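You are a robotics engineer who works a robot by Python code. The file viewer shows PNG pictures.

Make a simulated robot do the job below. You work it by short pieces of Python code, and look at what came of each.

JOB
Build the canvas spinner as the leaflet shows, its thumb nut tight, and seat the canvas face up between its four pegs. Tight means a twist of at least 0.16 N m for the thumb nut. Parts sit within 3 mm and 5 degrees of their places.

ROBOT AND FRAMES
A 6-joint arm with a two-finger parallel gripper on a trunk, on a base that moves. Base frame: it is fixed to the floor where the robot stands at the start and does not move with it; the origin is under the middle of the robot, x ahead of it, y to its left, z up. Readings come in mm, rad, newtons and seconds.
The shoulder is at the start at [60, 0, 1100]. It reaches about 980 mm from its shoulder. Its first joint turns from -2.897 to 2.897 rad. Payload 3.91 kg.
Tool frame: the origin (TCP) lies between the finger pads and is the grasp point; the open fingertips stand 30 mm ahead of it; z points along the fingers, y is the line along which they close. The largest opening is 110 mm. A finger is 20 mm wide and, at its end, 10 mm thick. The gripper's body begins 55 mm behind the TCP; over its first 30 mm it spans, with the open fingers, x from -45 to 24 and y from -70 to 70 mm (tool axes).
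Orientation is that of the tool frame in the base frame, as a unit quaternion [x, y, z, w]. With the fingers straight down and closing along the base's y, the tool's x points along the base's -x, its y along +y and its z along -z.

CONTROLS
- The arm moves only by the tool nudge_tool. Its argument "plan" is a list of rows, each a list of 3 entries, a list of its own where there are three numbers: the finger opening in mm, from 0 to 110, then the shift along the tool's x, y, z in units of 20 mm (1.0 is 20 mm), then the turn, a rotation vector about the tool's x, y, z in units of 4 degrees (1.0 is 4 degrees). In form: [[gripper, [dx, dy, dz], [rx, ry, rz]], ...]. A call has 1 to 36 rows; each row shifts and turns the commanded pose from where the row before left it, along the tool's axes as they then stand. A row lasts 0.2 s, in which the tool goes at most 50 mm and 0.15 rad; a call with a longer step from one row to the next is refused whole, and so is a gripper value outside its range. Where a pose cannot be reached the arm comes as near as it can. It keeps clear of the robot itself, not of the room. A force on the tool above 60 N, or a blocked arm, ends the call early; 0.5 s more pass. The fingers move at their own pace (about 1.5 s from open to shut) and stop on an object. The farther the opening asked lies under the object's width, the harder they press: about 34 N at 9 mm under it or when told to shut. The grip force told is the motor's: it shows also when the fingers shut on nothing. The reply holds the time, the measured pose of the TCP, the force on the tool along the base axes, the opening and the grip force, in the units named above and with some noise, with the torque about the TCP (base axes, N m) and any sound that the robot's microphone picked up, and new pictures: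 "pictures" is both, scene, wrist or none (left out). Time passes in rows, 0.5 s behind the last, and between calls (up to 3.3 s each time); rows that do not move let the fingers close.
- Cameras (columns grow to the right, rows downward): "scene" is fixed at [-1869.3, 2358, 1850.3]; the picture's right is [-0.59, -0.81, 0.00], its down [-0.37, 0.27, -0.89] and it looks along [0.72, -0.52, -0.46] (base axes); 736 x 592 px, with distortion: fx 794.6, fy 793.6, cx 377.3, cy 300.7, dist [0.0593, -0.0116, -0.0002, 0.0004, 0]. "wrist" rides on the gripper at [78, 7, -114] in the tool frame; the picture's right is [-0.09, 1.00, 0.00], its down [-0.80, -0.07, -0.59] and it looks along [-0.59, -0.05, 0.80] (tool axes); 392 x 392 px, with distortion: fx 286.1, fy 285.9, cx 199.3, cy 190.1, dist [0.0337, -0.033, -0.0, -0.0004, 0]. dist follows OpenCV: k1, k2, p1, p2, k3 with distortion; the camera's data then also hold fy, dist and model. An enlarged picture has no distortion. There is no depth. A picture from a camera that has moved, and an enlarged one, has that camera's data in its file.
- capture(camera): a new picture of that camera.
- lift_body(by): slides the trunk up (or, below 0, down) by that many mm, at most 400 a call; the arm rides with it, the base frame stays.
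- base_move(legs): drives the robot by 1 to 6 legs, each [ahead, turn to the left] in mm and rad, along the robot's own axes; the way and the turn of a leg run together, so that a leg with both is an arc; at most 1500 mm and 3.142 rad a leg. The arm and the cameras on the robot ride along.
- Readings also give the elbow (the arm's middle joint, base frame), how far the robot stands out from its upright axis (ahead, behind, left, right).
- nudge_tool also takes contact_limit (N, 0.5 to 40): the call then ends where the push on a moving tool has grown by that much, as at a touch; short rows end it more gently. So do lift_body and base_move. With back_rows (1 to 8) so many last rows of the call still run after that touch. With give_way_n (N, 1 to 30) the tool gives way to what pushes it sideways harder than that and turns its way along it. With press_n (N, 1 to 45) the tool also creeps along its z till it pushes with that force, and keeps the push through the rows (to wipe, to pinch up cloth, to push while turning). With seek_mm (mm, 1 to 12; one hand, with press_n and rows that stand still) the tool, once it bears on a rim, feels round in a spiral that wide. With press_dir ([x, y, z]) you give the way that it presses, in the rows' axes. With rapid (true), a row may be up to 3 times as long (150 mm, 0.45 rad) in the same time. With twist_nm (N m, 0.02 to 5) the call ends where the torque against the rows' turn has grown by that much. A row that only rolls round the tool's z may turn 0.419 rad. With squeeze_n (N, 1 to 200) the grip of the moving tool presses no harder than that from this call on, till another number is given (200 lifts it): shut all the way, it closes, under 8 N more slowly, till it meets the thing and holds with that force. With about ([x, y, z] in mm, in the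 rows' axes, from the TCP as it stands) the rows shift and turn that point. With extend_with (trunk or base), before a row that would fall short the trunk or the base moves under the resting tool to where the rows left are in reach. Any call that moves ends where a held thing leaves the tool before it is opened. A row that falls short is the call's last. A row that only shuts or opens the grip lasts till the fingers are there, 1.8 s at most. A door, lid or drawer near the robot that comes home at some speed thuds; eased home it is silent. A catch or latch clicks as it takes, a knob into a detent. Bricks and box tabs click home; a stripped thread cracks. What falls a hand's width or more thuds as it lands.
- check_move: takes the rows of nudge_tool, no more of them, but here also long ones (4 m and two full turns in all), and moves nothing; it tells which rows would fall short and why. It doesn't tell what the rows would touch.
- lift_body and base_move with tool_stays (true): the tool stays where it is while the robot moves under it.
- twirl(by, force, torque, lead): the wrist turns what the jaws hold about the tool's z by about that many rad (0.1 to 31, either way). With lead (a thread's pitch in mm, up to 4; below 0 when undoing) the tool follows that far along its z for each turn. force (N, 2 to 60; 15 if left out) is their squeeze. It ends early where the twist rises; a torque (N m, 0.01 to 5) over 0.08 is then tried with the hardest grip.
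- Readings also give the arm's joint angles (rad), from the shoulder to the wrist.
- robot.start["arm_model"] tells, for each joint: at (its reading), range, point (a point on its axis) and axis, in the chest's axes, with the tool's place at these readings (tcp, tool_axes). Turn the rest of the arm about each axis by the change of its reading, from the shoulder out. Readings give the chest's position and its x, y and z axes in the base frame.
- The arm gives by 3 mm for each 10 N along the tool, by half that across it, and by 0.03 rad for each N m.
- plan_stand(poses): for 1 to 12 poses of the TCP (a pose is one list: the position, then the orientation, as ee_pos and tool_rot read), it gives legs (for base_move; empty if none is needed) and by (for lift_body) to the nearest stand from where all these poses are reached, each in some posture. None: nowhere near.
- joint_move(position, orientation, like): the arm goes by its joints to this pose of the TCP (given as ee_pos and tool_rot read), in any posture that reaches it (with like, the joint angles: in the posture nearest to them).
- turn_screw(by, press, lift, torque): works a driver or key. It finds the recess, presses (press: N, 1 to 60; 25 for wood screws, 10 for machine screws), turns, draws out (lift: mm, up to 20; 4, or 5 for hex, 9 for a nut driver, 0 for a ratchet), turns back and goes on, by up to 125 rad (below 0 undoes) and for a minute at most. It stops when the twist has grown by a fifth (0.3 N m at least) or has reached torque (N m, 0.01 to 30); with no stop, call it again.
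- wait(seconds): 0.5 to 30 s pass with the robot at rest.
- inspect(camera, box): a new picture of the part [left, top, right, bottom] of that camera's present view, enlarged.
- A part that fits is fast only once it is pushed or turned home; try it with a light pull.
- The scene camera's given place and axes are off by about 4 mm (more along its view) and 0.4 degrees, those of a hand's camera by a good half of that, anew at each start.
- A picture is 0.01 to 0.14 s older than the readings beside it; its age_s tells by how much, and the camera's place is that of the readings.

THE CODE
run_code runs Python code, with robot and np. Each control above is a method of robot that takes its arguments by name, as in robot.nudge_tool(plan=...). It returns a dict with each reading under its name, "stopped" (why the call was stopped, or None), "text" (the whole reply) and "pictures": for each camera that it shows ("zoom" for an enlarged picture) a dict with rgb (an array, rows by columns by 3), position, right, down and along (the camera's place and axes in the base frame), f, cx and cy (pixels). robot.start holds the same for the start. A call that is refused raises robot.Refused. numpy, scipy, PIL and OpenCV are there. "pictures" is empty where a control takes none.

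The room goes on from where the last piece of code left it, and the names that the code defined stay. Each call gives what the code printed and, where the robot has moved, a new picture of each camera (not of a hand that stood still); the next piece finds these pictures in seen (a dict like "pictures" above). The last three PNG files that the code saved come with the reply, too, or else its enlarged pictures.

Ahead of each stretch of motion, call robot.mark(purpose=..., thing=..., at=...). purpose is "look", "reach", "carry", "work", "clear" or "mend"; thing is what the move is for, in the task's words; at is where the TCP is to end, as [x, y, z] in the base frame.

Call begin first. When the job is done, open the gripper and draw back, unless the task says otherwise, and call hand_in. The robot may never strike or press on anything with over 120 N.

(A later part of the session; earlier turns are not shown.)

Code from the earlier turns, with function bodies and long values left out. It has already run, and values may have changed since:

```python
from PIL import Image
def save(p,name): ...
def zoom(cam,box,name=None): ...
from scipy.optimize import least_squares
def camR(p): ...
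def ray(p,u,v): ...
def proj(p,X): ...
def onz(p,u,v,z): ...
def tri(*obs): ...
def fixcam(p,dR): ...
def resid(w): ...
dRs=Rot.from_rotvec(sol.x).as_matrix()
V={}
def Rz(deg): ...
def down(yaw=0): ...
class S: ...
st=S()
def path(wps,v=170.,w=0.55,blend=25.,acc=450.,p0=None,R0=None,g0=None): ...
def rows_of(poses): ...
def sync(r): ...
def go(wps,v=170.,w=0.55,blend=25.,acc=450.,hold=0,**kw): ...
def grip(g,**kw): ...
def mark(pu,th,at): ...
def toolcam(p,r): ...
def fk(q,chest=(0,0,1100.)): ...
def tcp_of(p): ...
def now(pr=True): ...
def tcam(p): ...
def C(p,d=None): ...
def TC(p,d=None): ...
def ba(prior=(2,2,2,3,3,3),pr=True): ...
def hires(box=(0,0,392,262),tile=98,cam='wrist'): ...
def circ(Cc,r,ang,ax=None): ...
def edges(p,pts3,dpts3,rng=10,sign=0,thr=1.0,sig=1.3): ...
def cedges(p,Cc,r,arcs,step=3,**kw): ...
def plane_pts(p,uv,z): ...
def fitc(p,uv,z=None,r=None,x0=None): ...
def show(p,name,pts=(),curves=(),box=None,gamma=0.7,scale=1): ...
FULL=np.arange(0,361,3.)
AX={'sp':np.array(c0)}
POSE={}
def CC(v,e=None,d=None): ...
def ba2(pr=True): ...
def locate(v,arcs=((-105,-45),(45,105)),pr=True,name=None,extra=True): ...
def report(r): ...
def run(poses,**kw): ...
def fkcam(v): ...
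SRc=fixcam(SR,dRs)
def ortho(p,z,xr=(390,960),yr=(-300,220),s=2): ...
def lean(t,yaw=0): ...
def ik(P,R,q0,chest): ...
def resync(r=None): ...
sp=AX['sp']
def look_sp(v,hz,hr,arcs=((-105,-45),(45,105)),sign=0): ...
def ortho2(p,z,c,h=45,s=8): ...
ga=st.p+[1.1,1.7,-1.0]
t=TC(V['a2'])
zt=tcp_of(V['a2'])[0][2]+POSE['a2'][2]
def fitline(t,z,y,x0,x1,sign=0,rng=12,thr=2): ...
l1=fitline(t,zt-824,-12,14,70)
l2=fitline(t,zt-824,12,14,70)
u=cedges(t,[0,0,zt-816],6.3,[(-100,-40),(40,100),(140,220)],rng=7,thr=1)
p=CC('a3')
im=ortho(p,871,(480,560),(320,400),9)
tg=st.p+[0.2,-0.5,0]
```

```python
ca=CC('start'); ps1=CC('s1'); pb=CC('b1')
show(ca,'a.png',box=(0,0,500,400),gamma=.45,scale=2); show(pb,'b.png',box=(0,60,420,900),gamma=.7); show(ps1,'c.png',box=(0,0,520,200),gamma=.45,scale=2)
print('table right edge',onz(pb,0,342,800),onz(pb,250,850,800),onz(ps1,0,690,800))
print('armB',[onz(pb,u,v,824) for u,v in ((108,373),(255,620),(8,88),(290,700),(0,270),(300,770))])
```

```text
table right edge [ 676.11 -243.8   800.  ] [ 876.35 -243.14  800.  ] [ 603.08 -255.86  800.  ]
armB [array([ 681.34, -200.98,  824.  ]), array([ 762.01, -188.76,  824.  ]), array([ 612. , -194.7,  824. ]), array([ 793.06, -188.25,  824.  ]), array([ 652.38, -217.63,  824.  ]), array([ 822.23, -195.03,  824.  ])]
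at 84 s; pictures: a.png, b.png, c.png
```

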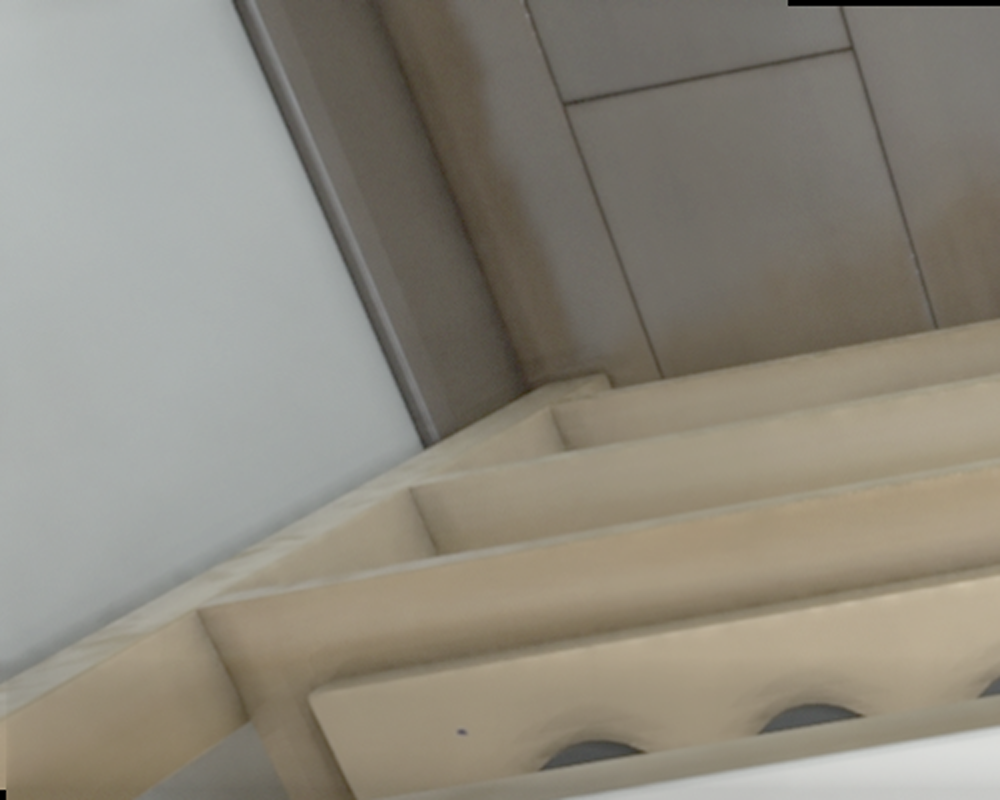

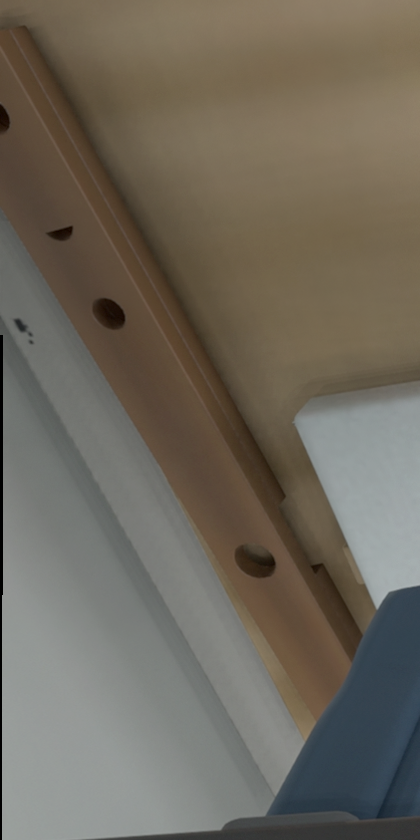

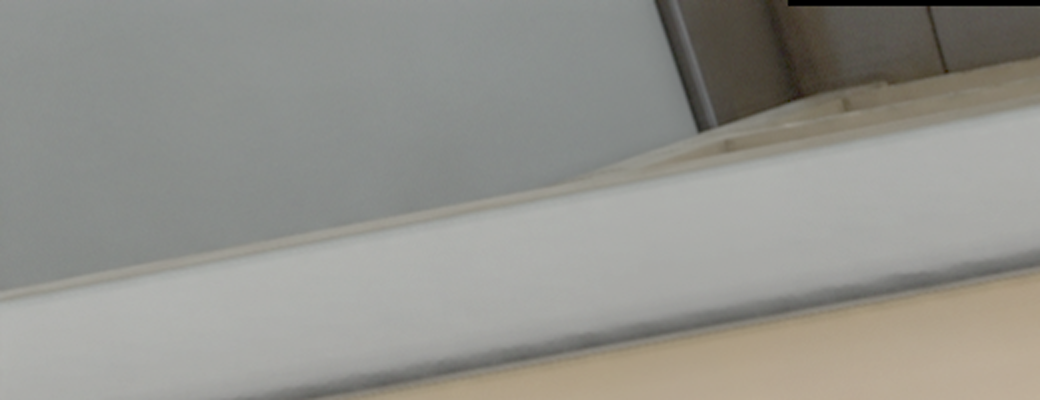

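```python
print('skirting foot',onz(ca,185,2,0),onz(ca,262,192,0),onz(ps1,385,3,0),onz(ps1,400,48,0))
for z in (100,120,140,160,180):
    print(z,onz(ca,116,1,z),onz(ca,212,222,z),onz(ps1,327,1,z),onz(ps1,348,65,z))
print('floor joint',onz(ca,263,3,0),onz(ca,330,188,0))
print('table edge',onz(pb,0,358,800),onz(pb,130,615,800),onz(pb,268,868,800))
Zq=fixcam(zoom('scene',[510,140,560,180]),dRs); print('table corner',onz(Zq,694,258,800),'tray corner',onz(Zq,581,233,808))
show(pb,'a.png',box=(0,330,330,900),gamma=1.2,scale=1.6,curves=[np.array([[600,-250.,800],[900,-229.5,800]])])
```

```text
skirting foot [ 286.45 -285.47    0.  ] [ 445.14 -273.05    0.  ] [ 411.98 -274.      0.  ] [ 445.51 -270.68    0.  ]
100 [ 279.05 -298.03  100.  ] [ 451.17 -284.7   100.  ] [ 404.24 -289.31  100.  ] [ 448.07 -286.5   100.  ]
120 [ 278.8  -288.16  120.  ] [ 447.92 -275.06  120.  ] [ 403.83 -282.49  120.  ] [ 446.85 -279.73  120.  ]
140 [ 278.56 -278.29  140.  ] [ 444.68 -265.43  140.  ] [ 403.42 -275.67  140.  ] [ 445.63 -272.97  140.  ]
160 [ 278.31 -268.42  160.  ] [ 441.43 -255.79  160.  ] [ 403.01 -268.85  160.  ] [ 444.42 -266.2   160.  ]
180 [ 278.07 -258.55  180.  ] [ 438.19 -246.15  180.  ] [ 402.6  -262.03  180.  ] [ 443.2  -259.43  180.  ]
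floor joint [ 293.35 -215.35    0.  ] [ 447.52 -204.97    0.  ]
table edge [ 680.62 -246.13  800.  ] [ 768.7  -244.99  800.  ] [ 886.36 -239.41  800.  ]
table corner [ 423.1  -265.27  800.  ] tray corner [ 442.61 -236.64  808.  ]
at 84 s; pictures: a.png
```

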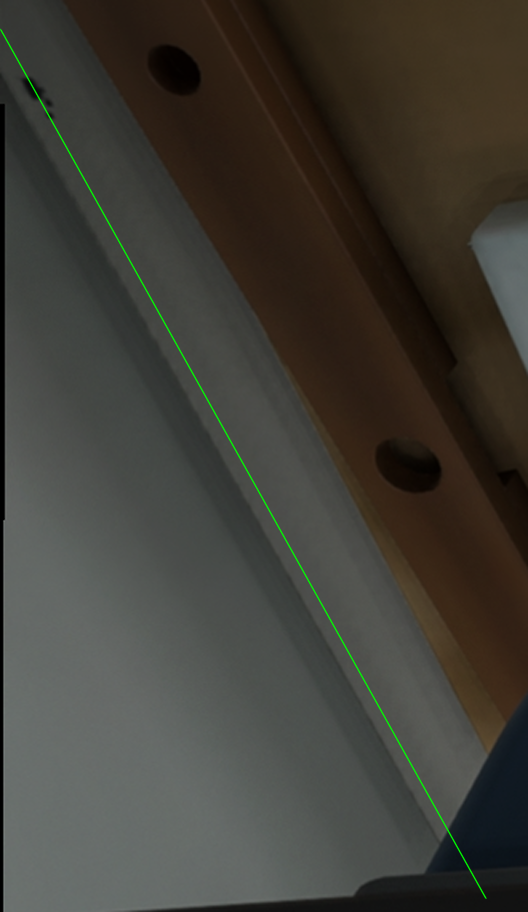

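```python
t=TC(V['start']); print('rail ends',onz(t,12,905,-55),onz(t,1535,801,-55))
Zh=fixcam(zoom('scene',[405,50,485,135],'a.png'),dRs)
P,R=fk(st.last['joint angles'],(0,0,st.chest))
def box(x0,x1,y,z0,z1):
    c=[[x0,-y,z0],[x1,-y,z0],[x1,y,z0],[x0,y,z0],[x0,-y,z0],[x0,-y,z1],[x1,-y,z1],[x1,y,z1],[x0,y,z1],[x0,-y,z1],[x1,-y,z1],[x1,-y,z0],[x1,y,z0],[x1,y,z1],[x0,y,z1],[x0,y,z0]]
    return P+R.apply(c)
show(Zh,'a.png',curves=[box(-22,22,50,-55,-110),P+R.apply([[0,-55,-205],[0,55,-205]])],scale=1.5)
dB=np.array([np.cos(np.radians(8.6)),np.sin(np.radians(8.6)),0])
for t_ in (0,10,15,20):
    Rg=lean(t_,8.6); tipc=np.array([762,-188.7,810+10*np.sin(np.radians(t_))])+40*dB; T=tipc-Rg.apply([0,0,30])
    print(t_,T,ik(T,Rg,[0.2,1,0,.8,0,1,0],st.chest),ik(T+[-10,0,110],Rg,[0.2,1,0,.8,0,1,0],st.chest))
```

```text
rail ends [ 23.12 -54.3  -55.  ] [ 23.12  54.41 -55.  ]
0 [ 801.55 -182.72  840.  ] (array([ 0.24,  1.25,  0.  ,  0.43, -0.  ,  1.46, -0.39]), 0.0) (array([ 0.24,  1.22,  0.  ,  0.2 , -0.  ,  1.71, -0.39]), 3.35)
10 [ 796.4  -183.5   841.28] (array([ 0.26,  1.04,  0.  ,  0.86,  0.08,  1.08, -0.45]), 0.0) (array([ 0.27,  0.94,  0.  ,  0.77,  0.07,  1.27, -0.43]), 0.0)
15 [ 793.87 -183.88  841.57] (array([ 0.27,  0.98,  0.  ,  1.  ,  0.13,  0.93, -0.49]), 0.0) (array([ 0.28,  0.86,  0.  ,  0.92,  0.12,  1.12, -0.47]), 0.0)
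20 [ 791.41 -184.25  841.61] (array([ 0.29,  0.93,  0.  ,  1.11,  0.2 ,  0.79, -0.56]), 0.0) (array([ 0.29,  0.8 ,  0.  ,  1.05,  0.18,  0.98, -0.52]), 0.0)
at 84 s; pictures: a.png
```

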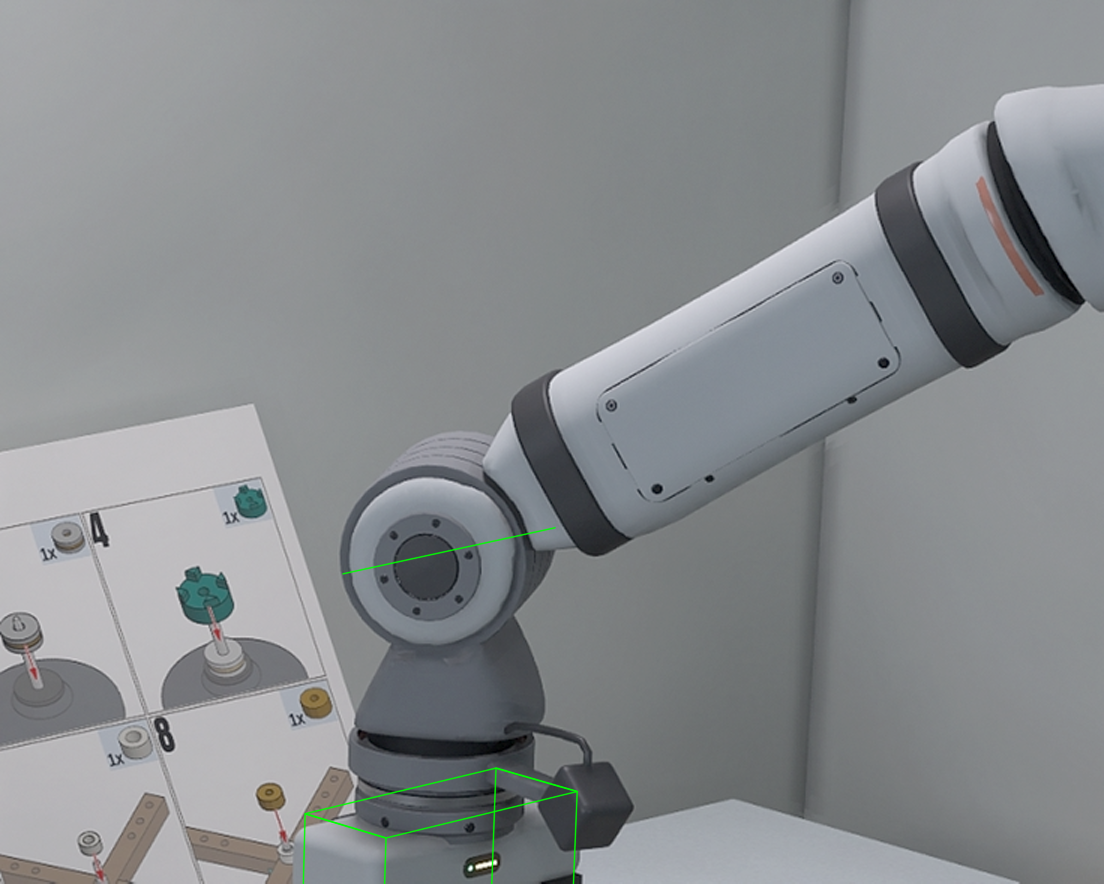

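```python
mark('clear','lower arm',[st.p[0],st.p[1],960])
grip(38)
Rg=lean(12,8.6); tipc=np.array([762,-188.7,809.8+10*np.sin(np.radians(12))])+42*dB; gB=tipc-Rg.apply([0,0,30]); print(gB)
ps=path([([st.p[0],st.p[1],960],down(4.7),38),([560,250,1010],down(5),38),([785,-168,1010],Rg,38)],blend=45,acc=250)
print(robot.check_move(plan=rows_of(ps))['text'])
mark('reach','upper arm',gB); r=run(ps+[ps[-1]])
V['c1']=hires(); fkcam('c1'); show(V['c1'],'a.png',gamma=.8); Zs1=fixcam(zoom('scene',[400,130,470,188],'c.png'),dRs)
```

```text
t 84.6 stop: None | ee [521.0, 358.3, 904.2] fk [520.53 357.73 902.2 ] fk-cmd [-0.3  -1.48 -0.3 ] rot [-0.02 -0.13 -0.28] | F [-0.7, 0.2, 0.3] T [0.04, -0.01, -0.02] | w 37.5 gf 0.1 | chest 960.5 225.0
    {'mean force': [-0.17, 1.61, 0.13]}
[ 797.36 -183.35  841.22]
every row is in reach
t 89.7 stop: None | ee [784.8, -170.3, 1009.6] fk [ 783.48 -169.09 1008.94] fk-cmd [-1.52 -1.09 -1.06] rot [ 0.24  0.11 -0.11] | F [-0.3, -0.4, -0.3] T [0.01, 0.04, 0.01] | w 37.5 gf 0.0 | chest 960.5 225.0
at 90 s; pictures: scene, wrist, a.png, c.png
```

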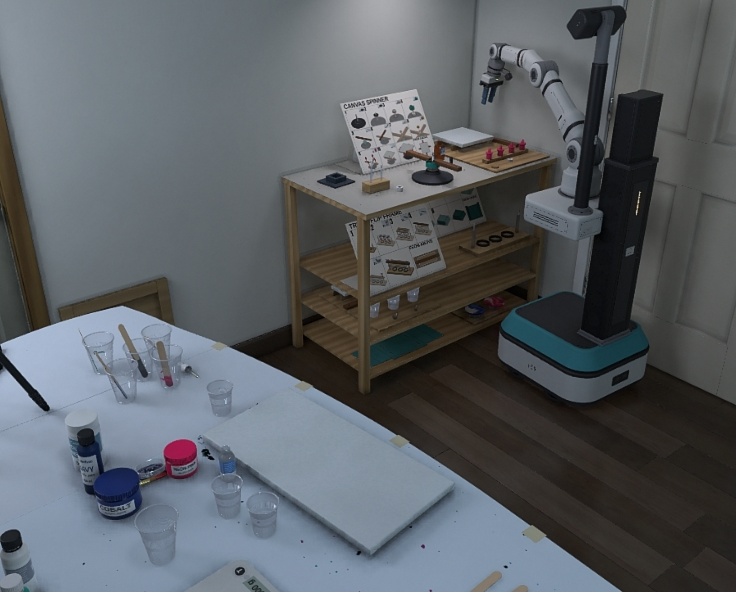

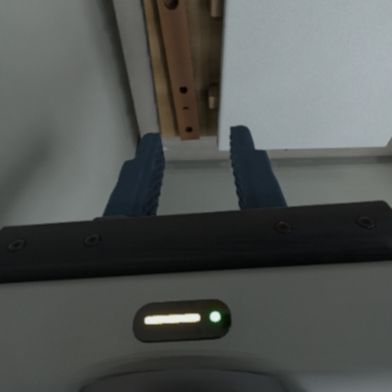

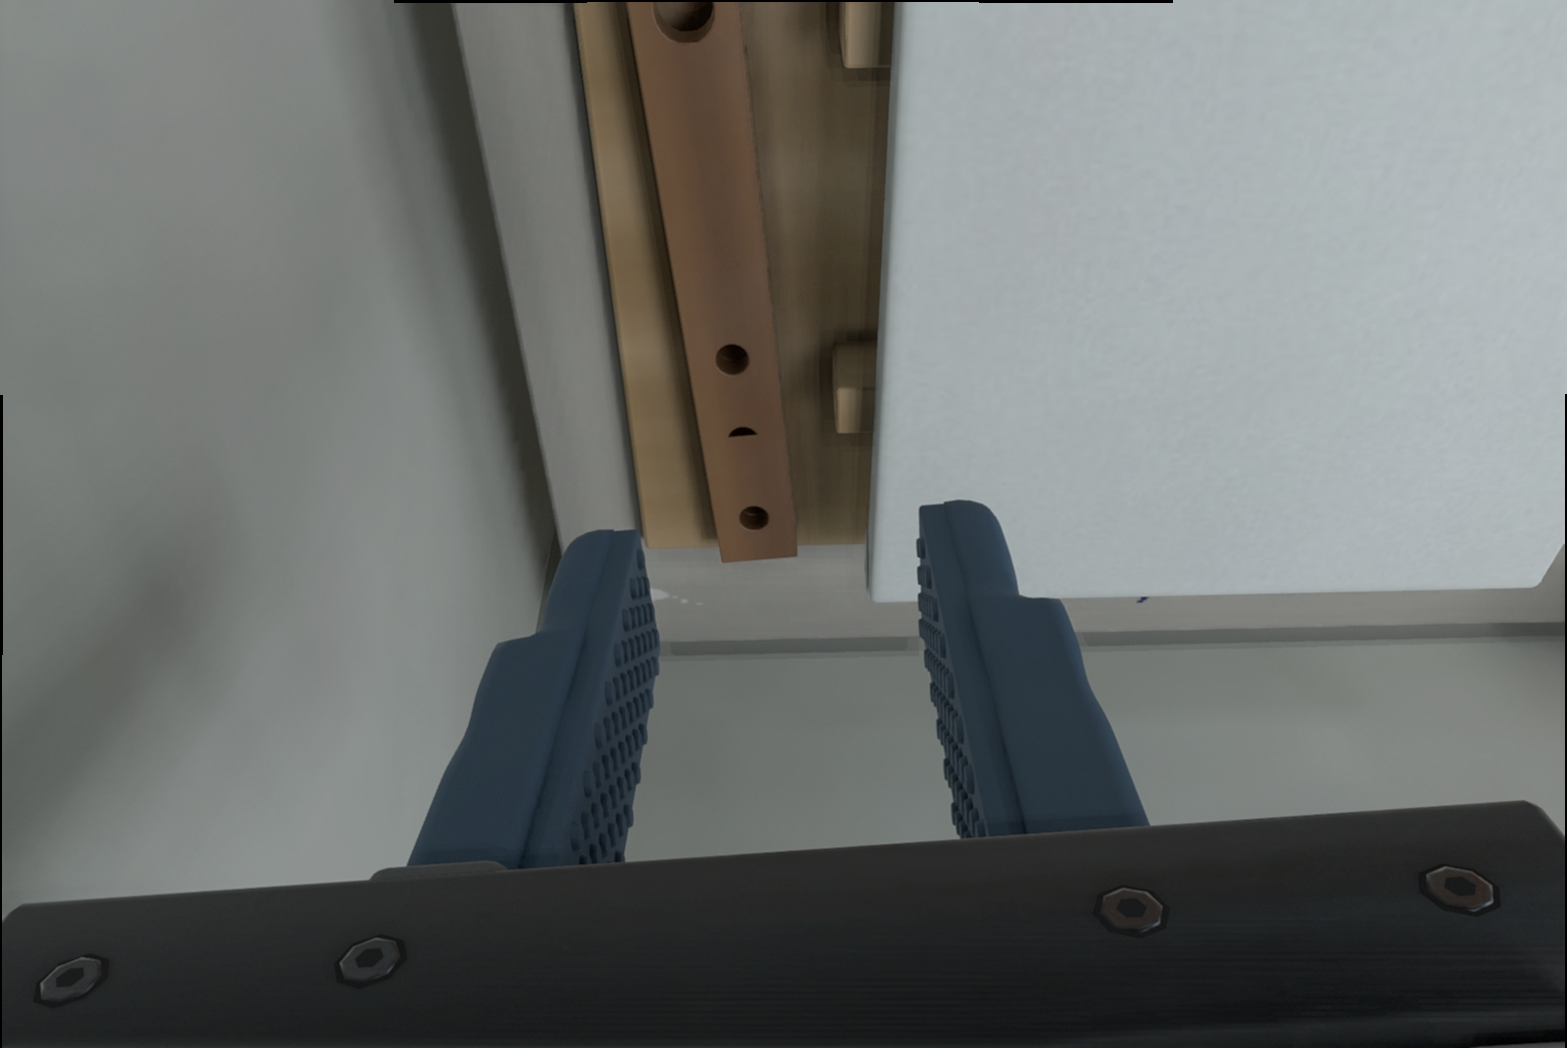

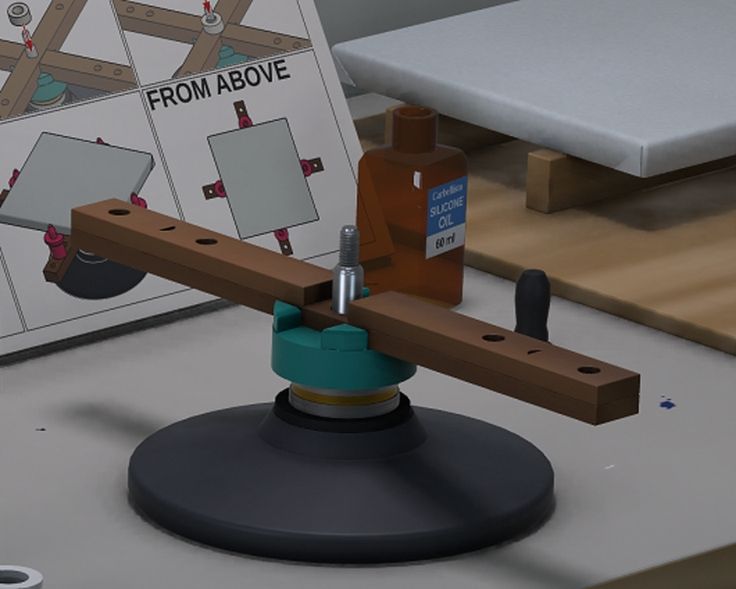

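```python
p=CC('c1')
hs=[]
for (u_,v_),r_ in (((732,359),4.5),((754,517),4.5)):
    c_=onz(p,u_,v_,824); f_=fitc(p,cedges(p,c_,r_,[(0,357)],rng=5,sign=1,thr=2),z=824); hs.append(f_[0]); print(f_)
print('centre hole',onz(p,684,12,824),'b1',onz(pb,255,620,824))
dv=hs[1][:2]-onz(p,684,12,824)[:2]; print(np.degrees(np.arctan2(dv[1],dv[0])),np.linalg.norm(dv))
print('end',onz(p,722,561,824),onz(p,797,556,824))
print('front batten top',onz(p,844,68,833),'rear batten top',onz(p,838,388,833),onz(p,838,432,833),'rear foot',onz(p,836,345,808))
print('canvas',onz(p,873,601,849),onz(p,1538,587,849),onz(p,901,5,849))
print('tray rear',onz(p,645,547,808),onz(p,860,544,808),'table rear',onz(p,680,641,800),onz(p,1500,622,800))
print('canvas corner tri',tri((p,873,601),(SRc,212,150)),tri((p,1538,587),(SRc,38,190)))
```

```text
(array([ 843.6 , -176.83,    4.48]), 0.024, 120)
(array([ 894.76, -169.23,    4.44]), 0.04, 120)
centre hole [ 763.73 -188.78  824.  ] b1 [ 762.01 -188.76  824.  ]
8.482613846256264 132.47166598012623
end [ 911.63 -178.48  824.  ] [ 908.67 -155.3   824.  ]
front batten top [ 769.79 -154.24  833.  ] rear batten top [ 845.47 -148.68  833.  ] [ 858.68 -147.49  833.  ] rear foot [ 846.86 -147.89  808.  ]
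canvas [ 904.59 -133.77  849.  ] [890.99  63.09 849.  ] [ 753.25 -145.46  849.  ]
tray rear [ 919.76 -203.55  808.  ] [ 915.51 -133.92  808.  ] table rear [ 967.81 -193.2   800.  ] [946.59 103.59 800.  ]
canvas corner tri (array([ 903.11, -133.86,  851.56]), [0.6, 0.6]) (array([890.51,  62.06, 851.88]), [1.57, 1.57])
at 90 s; pictures: none, as the robot has not moved
```

```python
Rg=lean(12,8.5); dB=Rz(8.5).apply([1,0,0]); tipc=np.array([763,-188.8,810+10*np.sin(np.radians(12))])+42*dB; gB=tipc-Rg.apply([0,0,30])
bias=np.array([-1.0,-1.2,-1.0])
mark('reach','upper arm',gB)
r=go([(gB-bias+[-3,0,70],Rg,36),(gB-bias+[0,0,2.5],Rg,36)],v=110,acc=200,blend=30,hold=2)
V['c2']=hires(); fkcam('c2'); p=CC('c2')
u=cedges(p,[763,-188.8,824],6.3,[(0,357)],rng=22,thr=2,sign=1); print(fitc(p,u,z=824))
show(p,'a.png',pts=[u],gamma=.7)
```

```text
t 92.6 stop: None | ee [797.2, -183.5, 844.6] fk [ 797.62 -183.36  845.59] fk-cmd [-1.75 -1.04  0.67] rot [ 0.17 -0.02 -0.09] | F [-0.3, 0.2, 1.1] T [0.01, -0.01, 0.0] | w 36.4 gf 0.1 | chest 960.5 225.0
    {'mean force': [0.16, 0.03, 0.11]}
(array([ 763.26, -189.1 ,    6.43]), 0.092, 120)
at 93 s; pictures: scene, wrist, a.png
```

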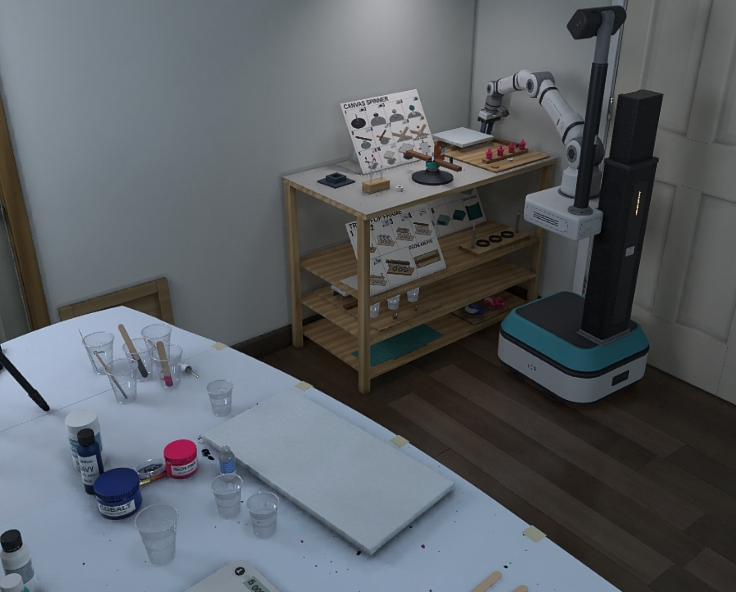

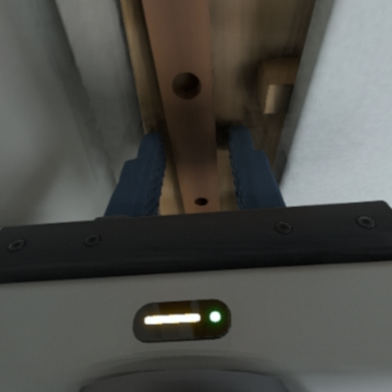

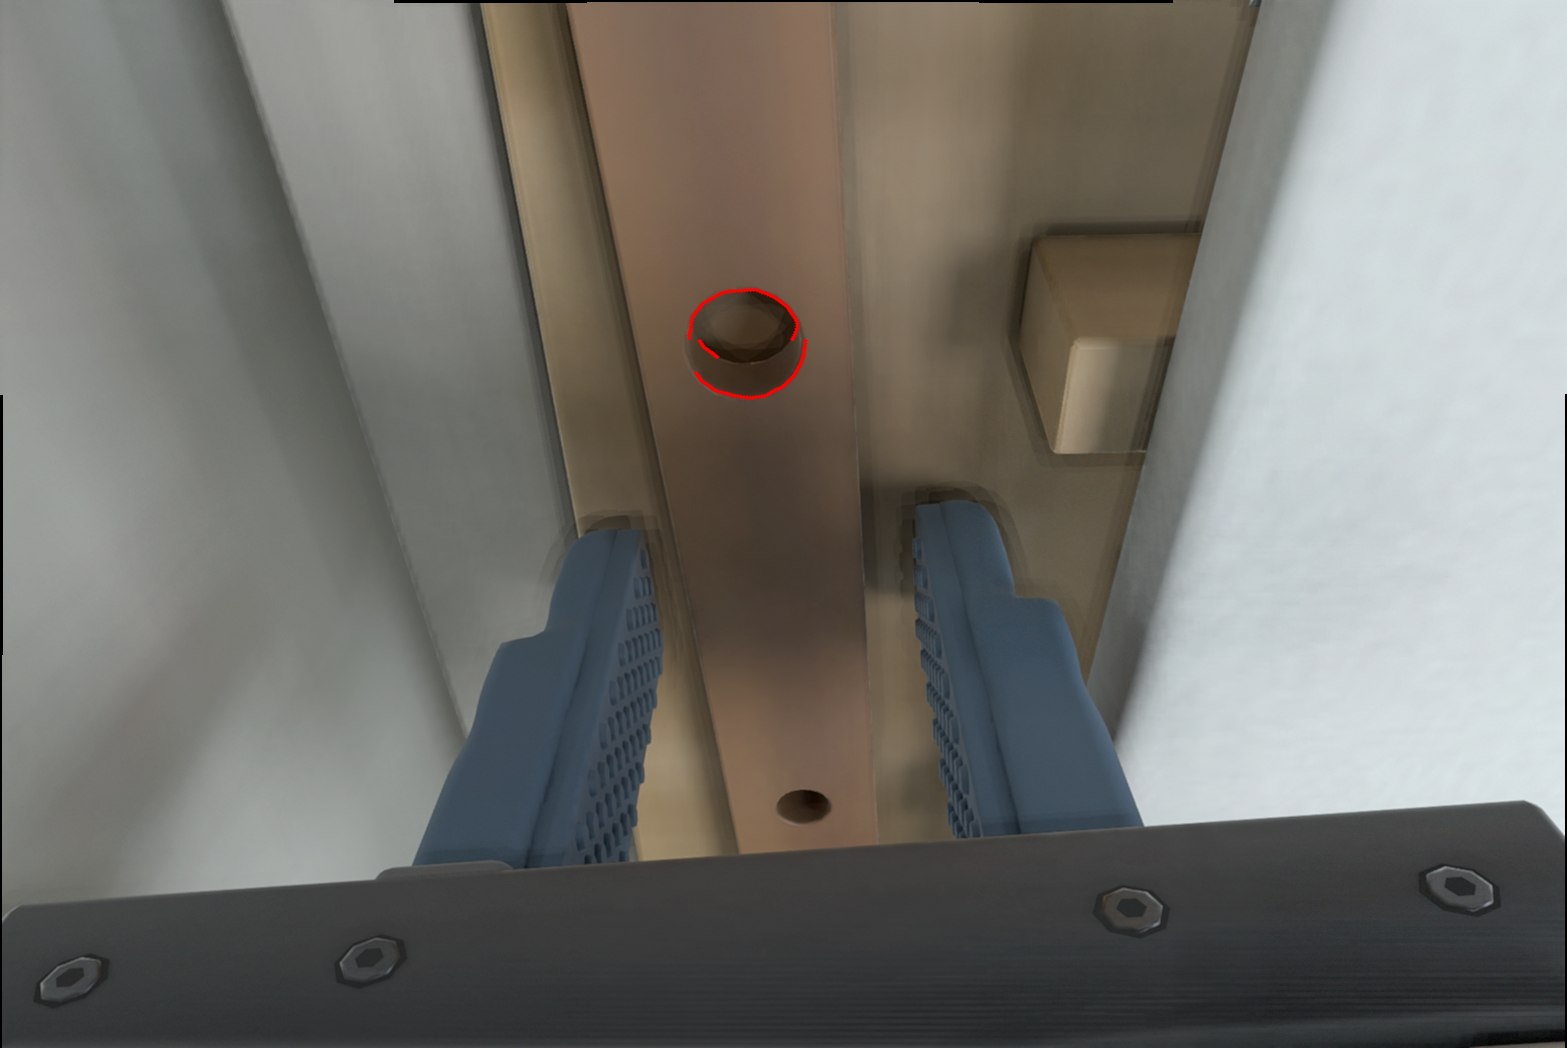

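```python
g2=st.p+[0,-0.4,-3.5]
run([(g2,st.R,32),(g2,st.R,0)])
V['c3']=hires(); fkcam('c3'); p=CC('c3')
u=cedges(p,[763.2,-189.1,824],6.3,[(-60,60),(110,250)],rng=12,thr=2,sign=1); hB=fitc(p,u,z=824); print(hB)
P,R=tcp_of(V['c3']); P=P+POSE['c3'][:3]
HB=R.inv().apply(np.array([hB[0][0],hB[0][1],824])-P); print('hole in tool',HB,'tilt',np.degrees(np.arccos(-R.apply([0,0,1])[2])))
RB=R.inv()*Rz(8.5)   # arm frame in the tool
def LC(v,Rp,Hp):
    """camera in the frame of a held part"""
    t=TC(V[v]); q=dict(t); q['position']=Rp.inv().apply(t['position']-Hp)
    for k in ('right','down','along'): q[k]=Rp.inv().apply(t[k])
    return q
q=LC('c3',RB,HB); l1=fitline(q,0,-12,-40,20); l2=fitline(q,0,12,-40,20); print(l1[:2],l2[:2])
show(p,'a.png',pts=[u,l1[2],l2[2]],box=(400,0,1200,860))
```

```text
t 93.2 stop: None | ee [798.0, -183.2, 841.7] fk [ 798.58 -183.62  841.54] fk-cmd [-0.79 -0.9   0.12] rot [0.18 0.09 0.02] | F [0.6, 1.1, 0.9] T [0.01, 0.03, 0.02] | w 23.2 gf 34.0 | chest 960.6 225.0
(array([ 763.5 , -188.75,    6.44]), 0.043, 88)
hole in tool [38.35 -0.05 10.16] tilt 11.738241161609666
(np.float64(-11.989461068261965), np.float64(0.04188461536350871)) (np.float64(11.843430176271678), np.float64(0.315524987869215))
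at 93 s; pictures: scene, wrist, a.png
```

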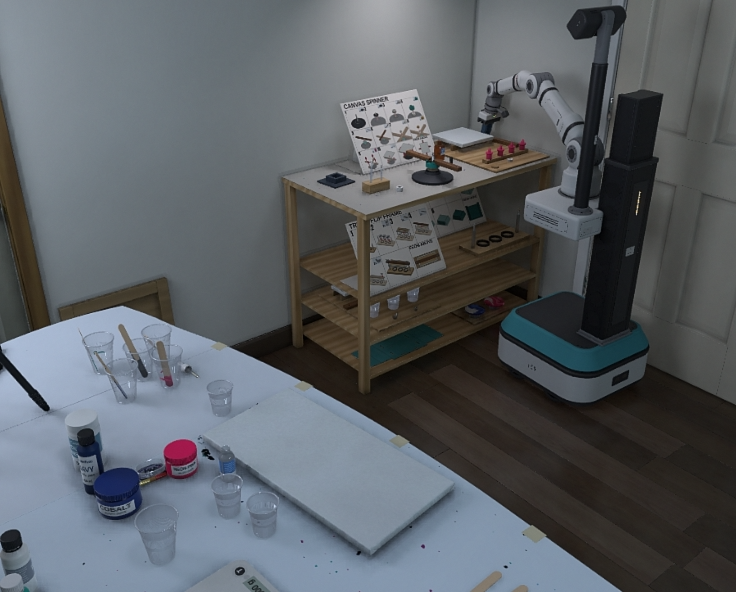

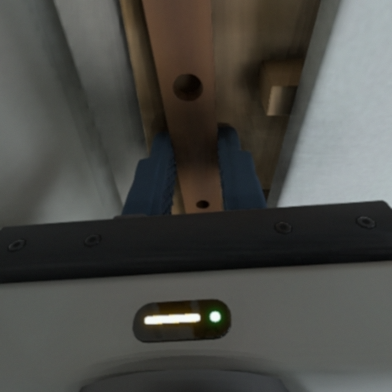

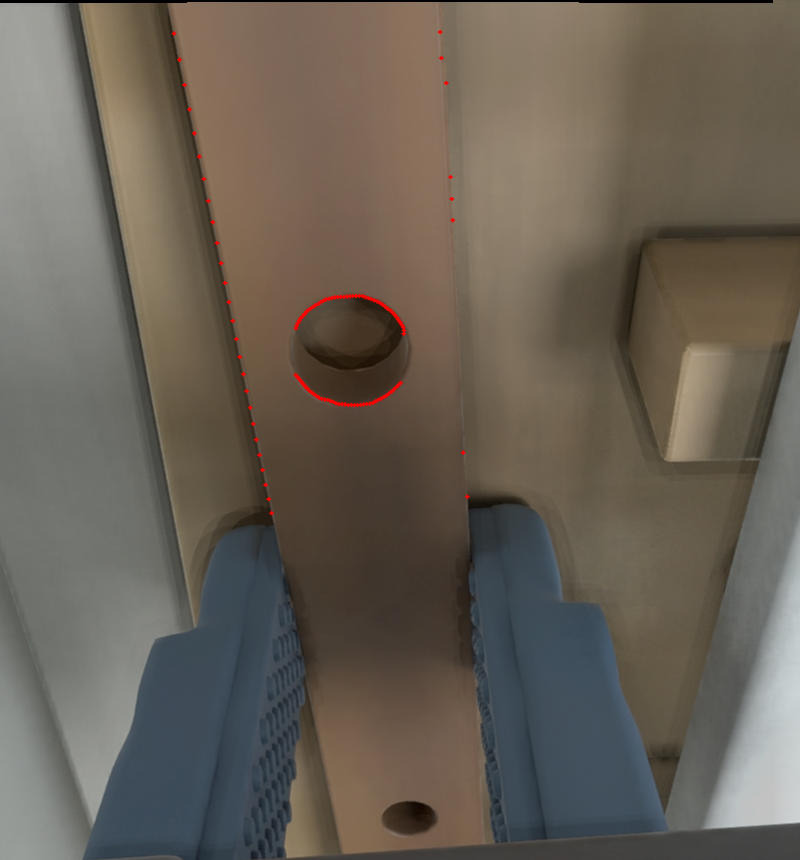

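```python
def poseB(Hw,yaw):
    R=Rz(yaw)*RB.inv(); return np.array(Hw,float)-R.apply(HB),R
w=[([763,-188,870],8.5),([750,-175,940],8.5),([690,-90,965],16),([565,100,968],60),([522,300,965],94.7),([sp[0],sp[1],958],94.7),([sp[0],sp[1],931],94.7)]
wps=[poseB(*x)+(0,) for x in w]
ps=path(wps,v=150,w=.5,acc=130,blend=40); print(len(ps),robot.check_move(plan=rows_of(ps))['text'])
mark('carry','upper arm',poseB([sp[0],sp[1],885],94.7)[0]); r=run(ps+[ps[-1]]*min(3,36-len(ps)))
V['c4']=hires(); fkcam('c4'); p=CC('c4'); sp=list(AX['sp'])
show(p,'a.png',curves=[circ(sp+[z],r_,FULL) for r_,z in ((84.5,810),(3,909))]); zoom('scene',[400,130,470,188],'c.png')
```

```text
32 every row is in reach
t 100.3 stop: None | ee [516.3, 395.1, 949.2] fk [515.83 394.88 949.59] fk-cmd [-1.63 -0.19  0.83] rot [ 0.42 -0.2  -0.05] | F [0.0, -0.9, -1.6] T [0.02, -0.02, -0.01] | w 23.1 gf 33.9 | chest 960.5 225.0
    {'mean force': [0.06, 0.16, -0.77]}
at 100 s; pictures: scene, wrist, a.png, c.png
```

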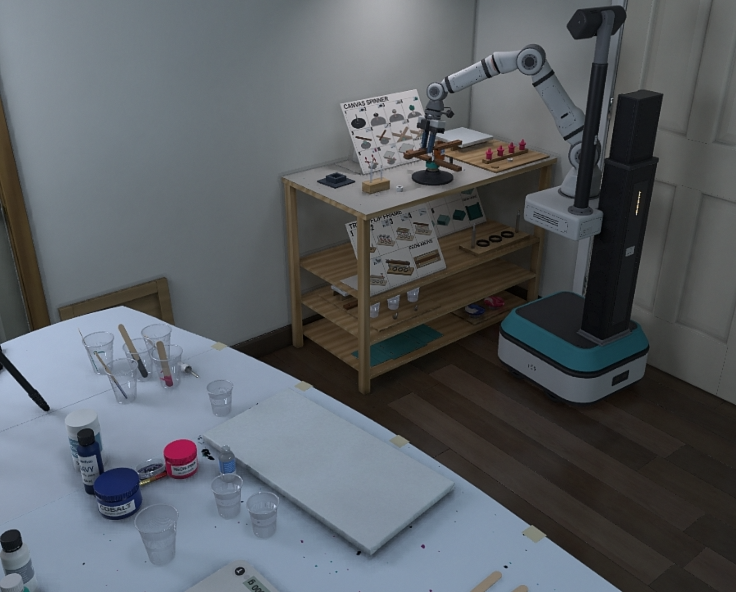

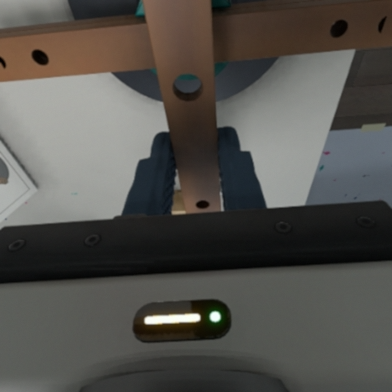

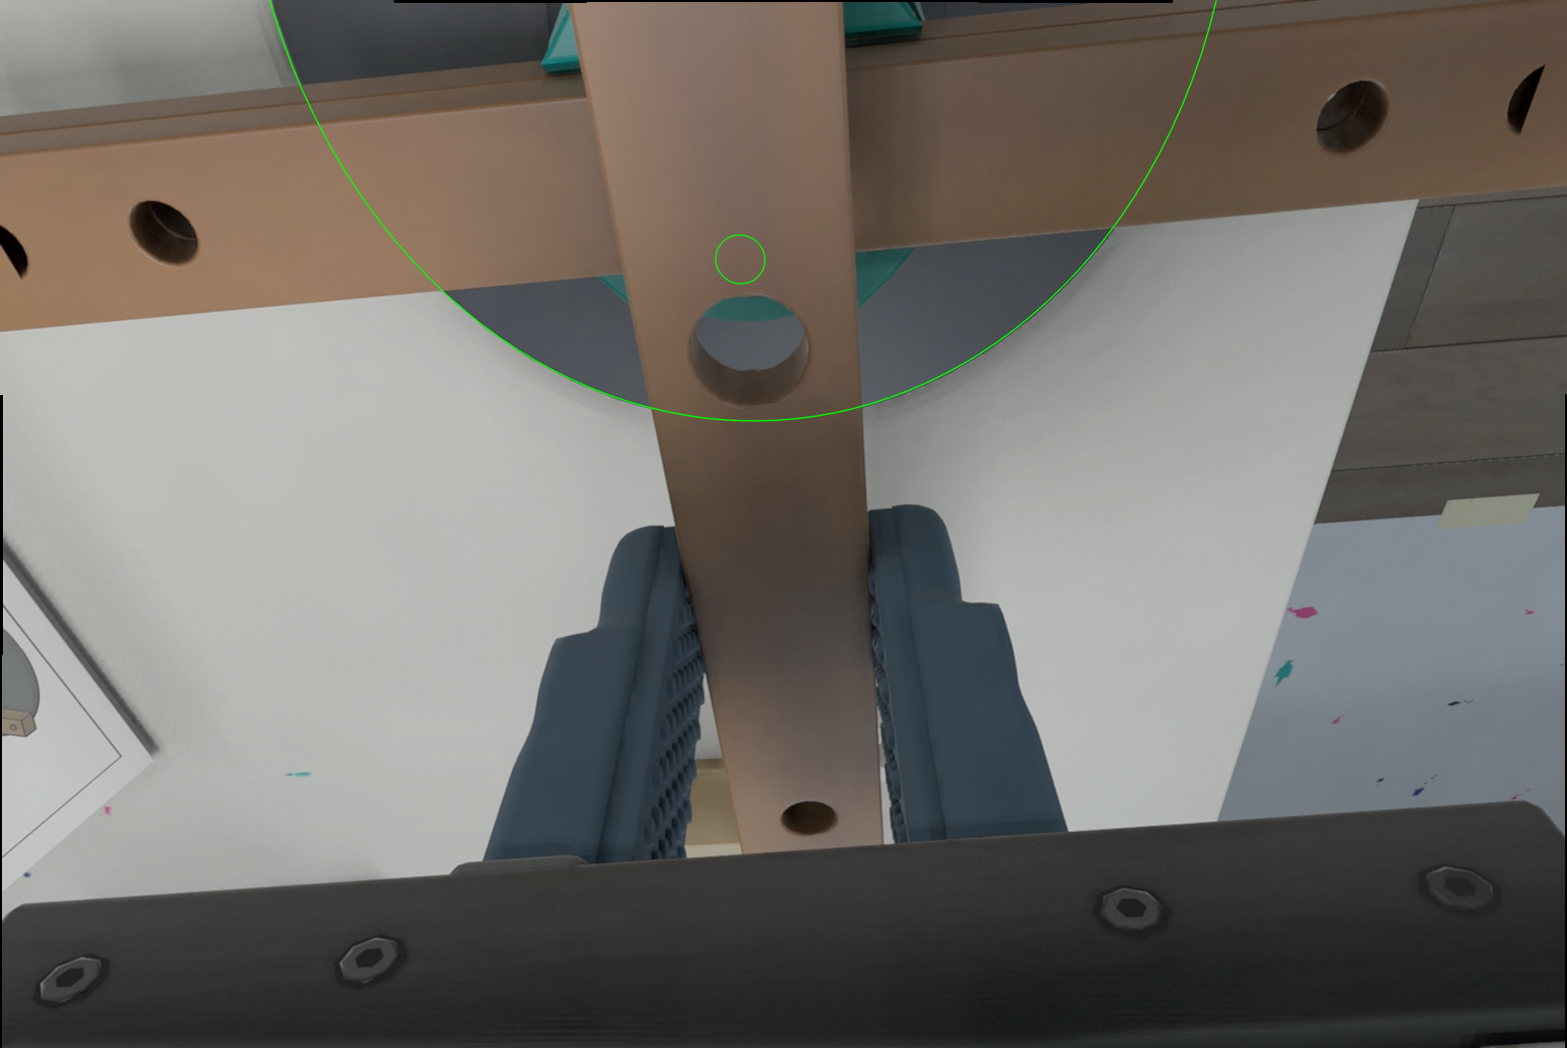

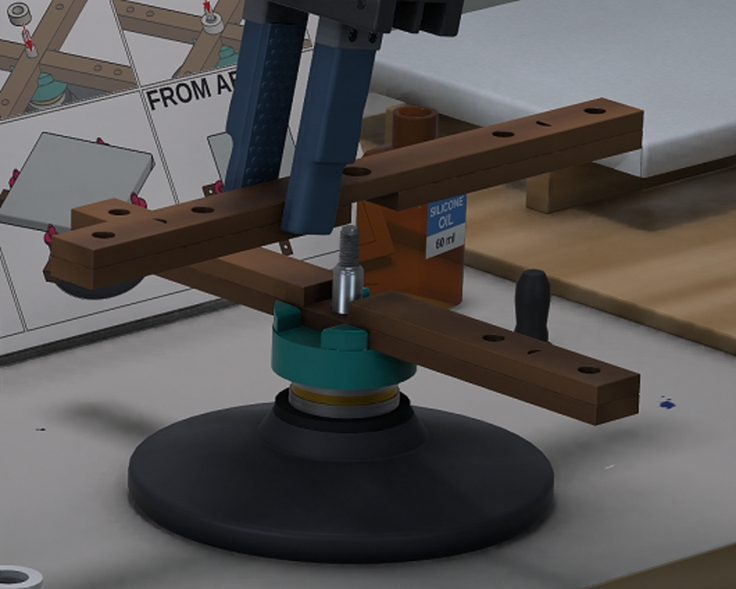

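```python
P,uv=locate('c4',arcs=((35,75),(105,145))); p=CC('c4')
us=[cedges(p,onz(p,u_,v_,885),4.5,[(0,357)],rng=7,sign=1,thr=2) for u_,v_ in ((164,232),(1352,116))]
for z in (883,884,885,886):
    h=[fitc(p,u_,z=z)[0] for u_ in us]; d_=h[0][:2]-h[1][:2]; print(z,h,'mid',(h[0][:2]+h[1][:2])/2,'half',np.linalg.norm(d_)/2,'yaw',np.degrees(np.arctan2(d_[1],d_[0])))
q=LC('c4',RB,HB); u=cedges(q,[0,0,0],6.4,[(-60,60),(110,250)],rng=8,thr=2); print('B hole in its frame',fitc(q,u,z=0)); u2=cedges(q,[80.8,0,0],4.5,[(0,357)],rng=12,thr=2,sign=1); print(fitc(q,u2,z=0))
q3=LC('c3',RB,HB); print('before',fitc(q3,cedges(q3,[80.8,0,0],4.5,[(0,357)],rng=12,thr=2,sign=1),z=0))
R=tcp_of(V['c4'])[1]; Hn=P+R.apply(HB); print('B hole',Hn,Hn[:2]-AX['sp'],'B attitude',(R*RB).as_euler('zyx',degrees=True), 'fk',(fk(st.last['joint angles'])[1]*RB).as_euler('ZYX',degrees=True),(R*RB).as_euler('ZYX',degrees=True))
```

```text
vision tcp [516.34 393.72 950.29] corr [-0.02  0.06 -0.08  0.01  0.    0.  ] n 51 med 0.04966473081890399 | minus cmd [-1.12 -1.35  1.54]
883 [array([602.71, 366.36,   4.53]), array([438.52, 353.15,   4.56])] mid [520.62 359.76] half 82.35748603082317 yaw 4.6006794686879475
884 [array([602.19, 365.93,   4.5 ]), array([439.  , 352.79,   4.54])] mid [520.59 359.36] half 81.85872850553169 yaw 4.600674081080611
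885 [array([601.66, 365.49,   4.47]), array([439.47, 352.44,   4.51])] mid [520.56 358.96] half 81.35997100384303 yaw 4.600668652379445
886 [array([601.14, 365.05,   4.44]), array([439.94, 352.08,   4.48])] mid [520.54 358.57] half 80.86121352507773 yaw 4.6006631823375175
B hole in its frame (array([ 0.  , -0.07,  6.52]), 0.055, 88)
(array([81.24,  0.21,  4.5 ]), 0.036, 120)
before (array([81.16,  0.24,  4.43]), 0.037, 120)
B hole [519.26 358.46 932.35] [-1.12 -1.25] B attitude [94.62 -0.16  0.32] fk [94.65 -0.4  -0.23] [94.62 -0.31 -0.19]
at 100 s; pictures: none, as the robot has not moved
```

```python
def moveB(dH,dR=None):
    Hc=st.p+st.R.apply(HB); R=st.R if dR is None else dR*st.R
    return (Hc+dH-R.apply(HB),R,0)
dR=Rz(94.6)*(R*RB).inv(); print(np.degrees(dR.as_rotvec()))
r=go([moveB(np.array([1.15,1.3,-6]),dR),moveB(np.array([1.15,1.3,-27]),dR)],v=25,blend=3,contact_limit=5,hold=2)
V['c5']=hires(); P,uv=locate('c5',arcs=((35,75),(105,145))); p=CC('c5')
R=tcp_of(V['c5'])[1]; Hn=P+R.apply(HB); print('B hole',Hn,Hn[:2]-AX['sp'],(R*RB).as_euler('ZYX',degrees=True))
show(p,'a.png',curves=[circ(sp+[z],r_,FULL) for r_,z in ((84.5,810),(3,909))],box=(350,0,1150,600),scale=1.5)
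```

```text
[-0.32  0.16 -0.02]
t 102.1 stop: None | ee [518.8, 396.0, 922.2] fk [519.46 396.18 921.94] fk-cmd [ 0.79 -0.3   0.38] rot [ 0.32 -0.09 -0.07] | F [-0.3, 0.6, -0.1] T [0.01, 0.02, 0.02] | w 23.1 gf 34.0 | chest 960.5 225.0
    {'mean force': [0.31, 0.45, -0.76]}
vision tcp [519.68 395.08 923.24] corr [-0.05 -0.94 -0.57 -0.33  0.02  0.  ] n 49 med 0.061095735522499695 | minus cmd [ 1.01 -1.4   1.68]
B hole [522.49 359.71 905.48] [ 2.11 -0.  ] [94.58 -0.01  0.13]
at 102 s; pictures: scene, wrist, a.png
```

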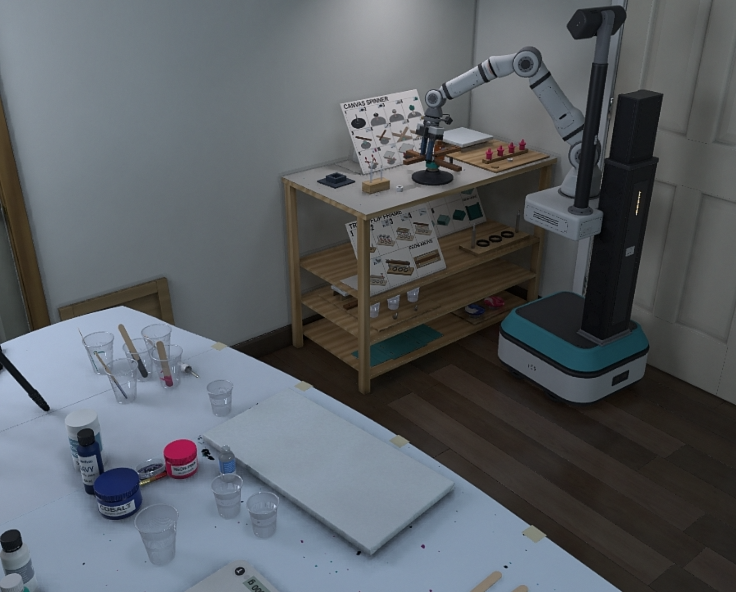

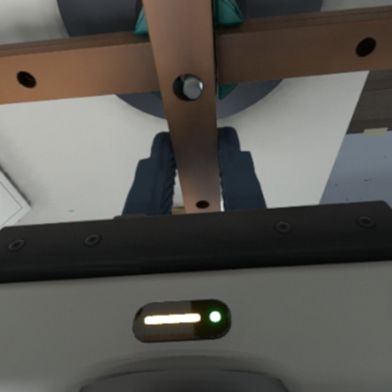

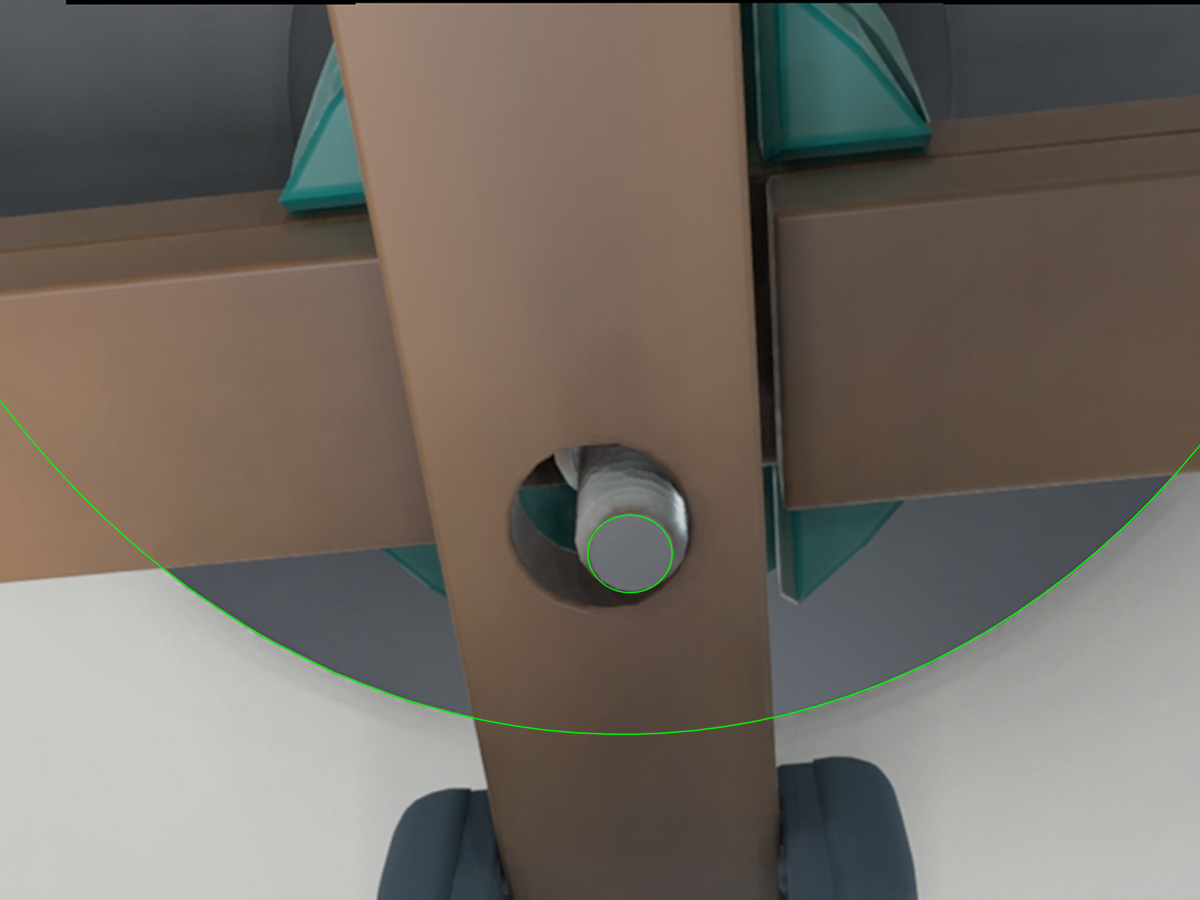

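```python
m=moveB(np.array([-2.0,0,-1.5])); r=run([m,m,m])
V['c6']=hires(); P,uv=locate('c6',arcs=((35,75),(105,145))); p=CC('c6')
R=tcp_of(V['c6'])[1]; Hn=P+R.apply(HB); print('B hole',Hn,Hn[:2]-AX['sp'],(R*RB).as_euler('ZYX',degrees=True))
show(p,'a.png',curves=[circ(sp+[z],r_,FULL) for r_,z in ((84.5,810),(3,909))],box=(350,0,1150,600),scale=1.5)
```

```text
t 102.9 stop: None | ee [516.9, 397.1, 920.3] fk [516.6  394.92 920.47] fk-cmd [-0.07 -1.55  0.41] rot [ 0.33 -0.01 -0.15] | F [-0.7, 0.1, -0.6] T [0.04, -0.02, 0.0] | w 23.1 gf 34.1 | chest 960.5 225.0
    {'mean force': [-0.08, -0.22, -0.75]}
vision tcp [516.8  394.86 921.34] corr [ 0.13  0.5   0.1   0.2  -0.06 -0.01] n 49 med 0.06391627114537587 | minus cmd [ 0.13 -1.62  1.28]
B hole [519.64 359.48 903.61] [-0.74 -0.23] [94.63  0.03  0.12]
at 103 s; pictures: scene, wrist, a.png
```

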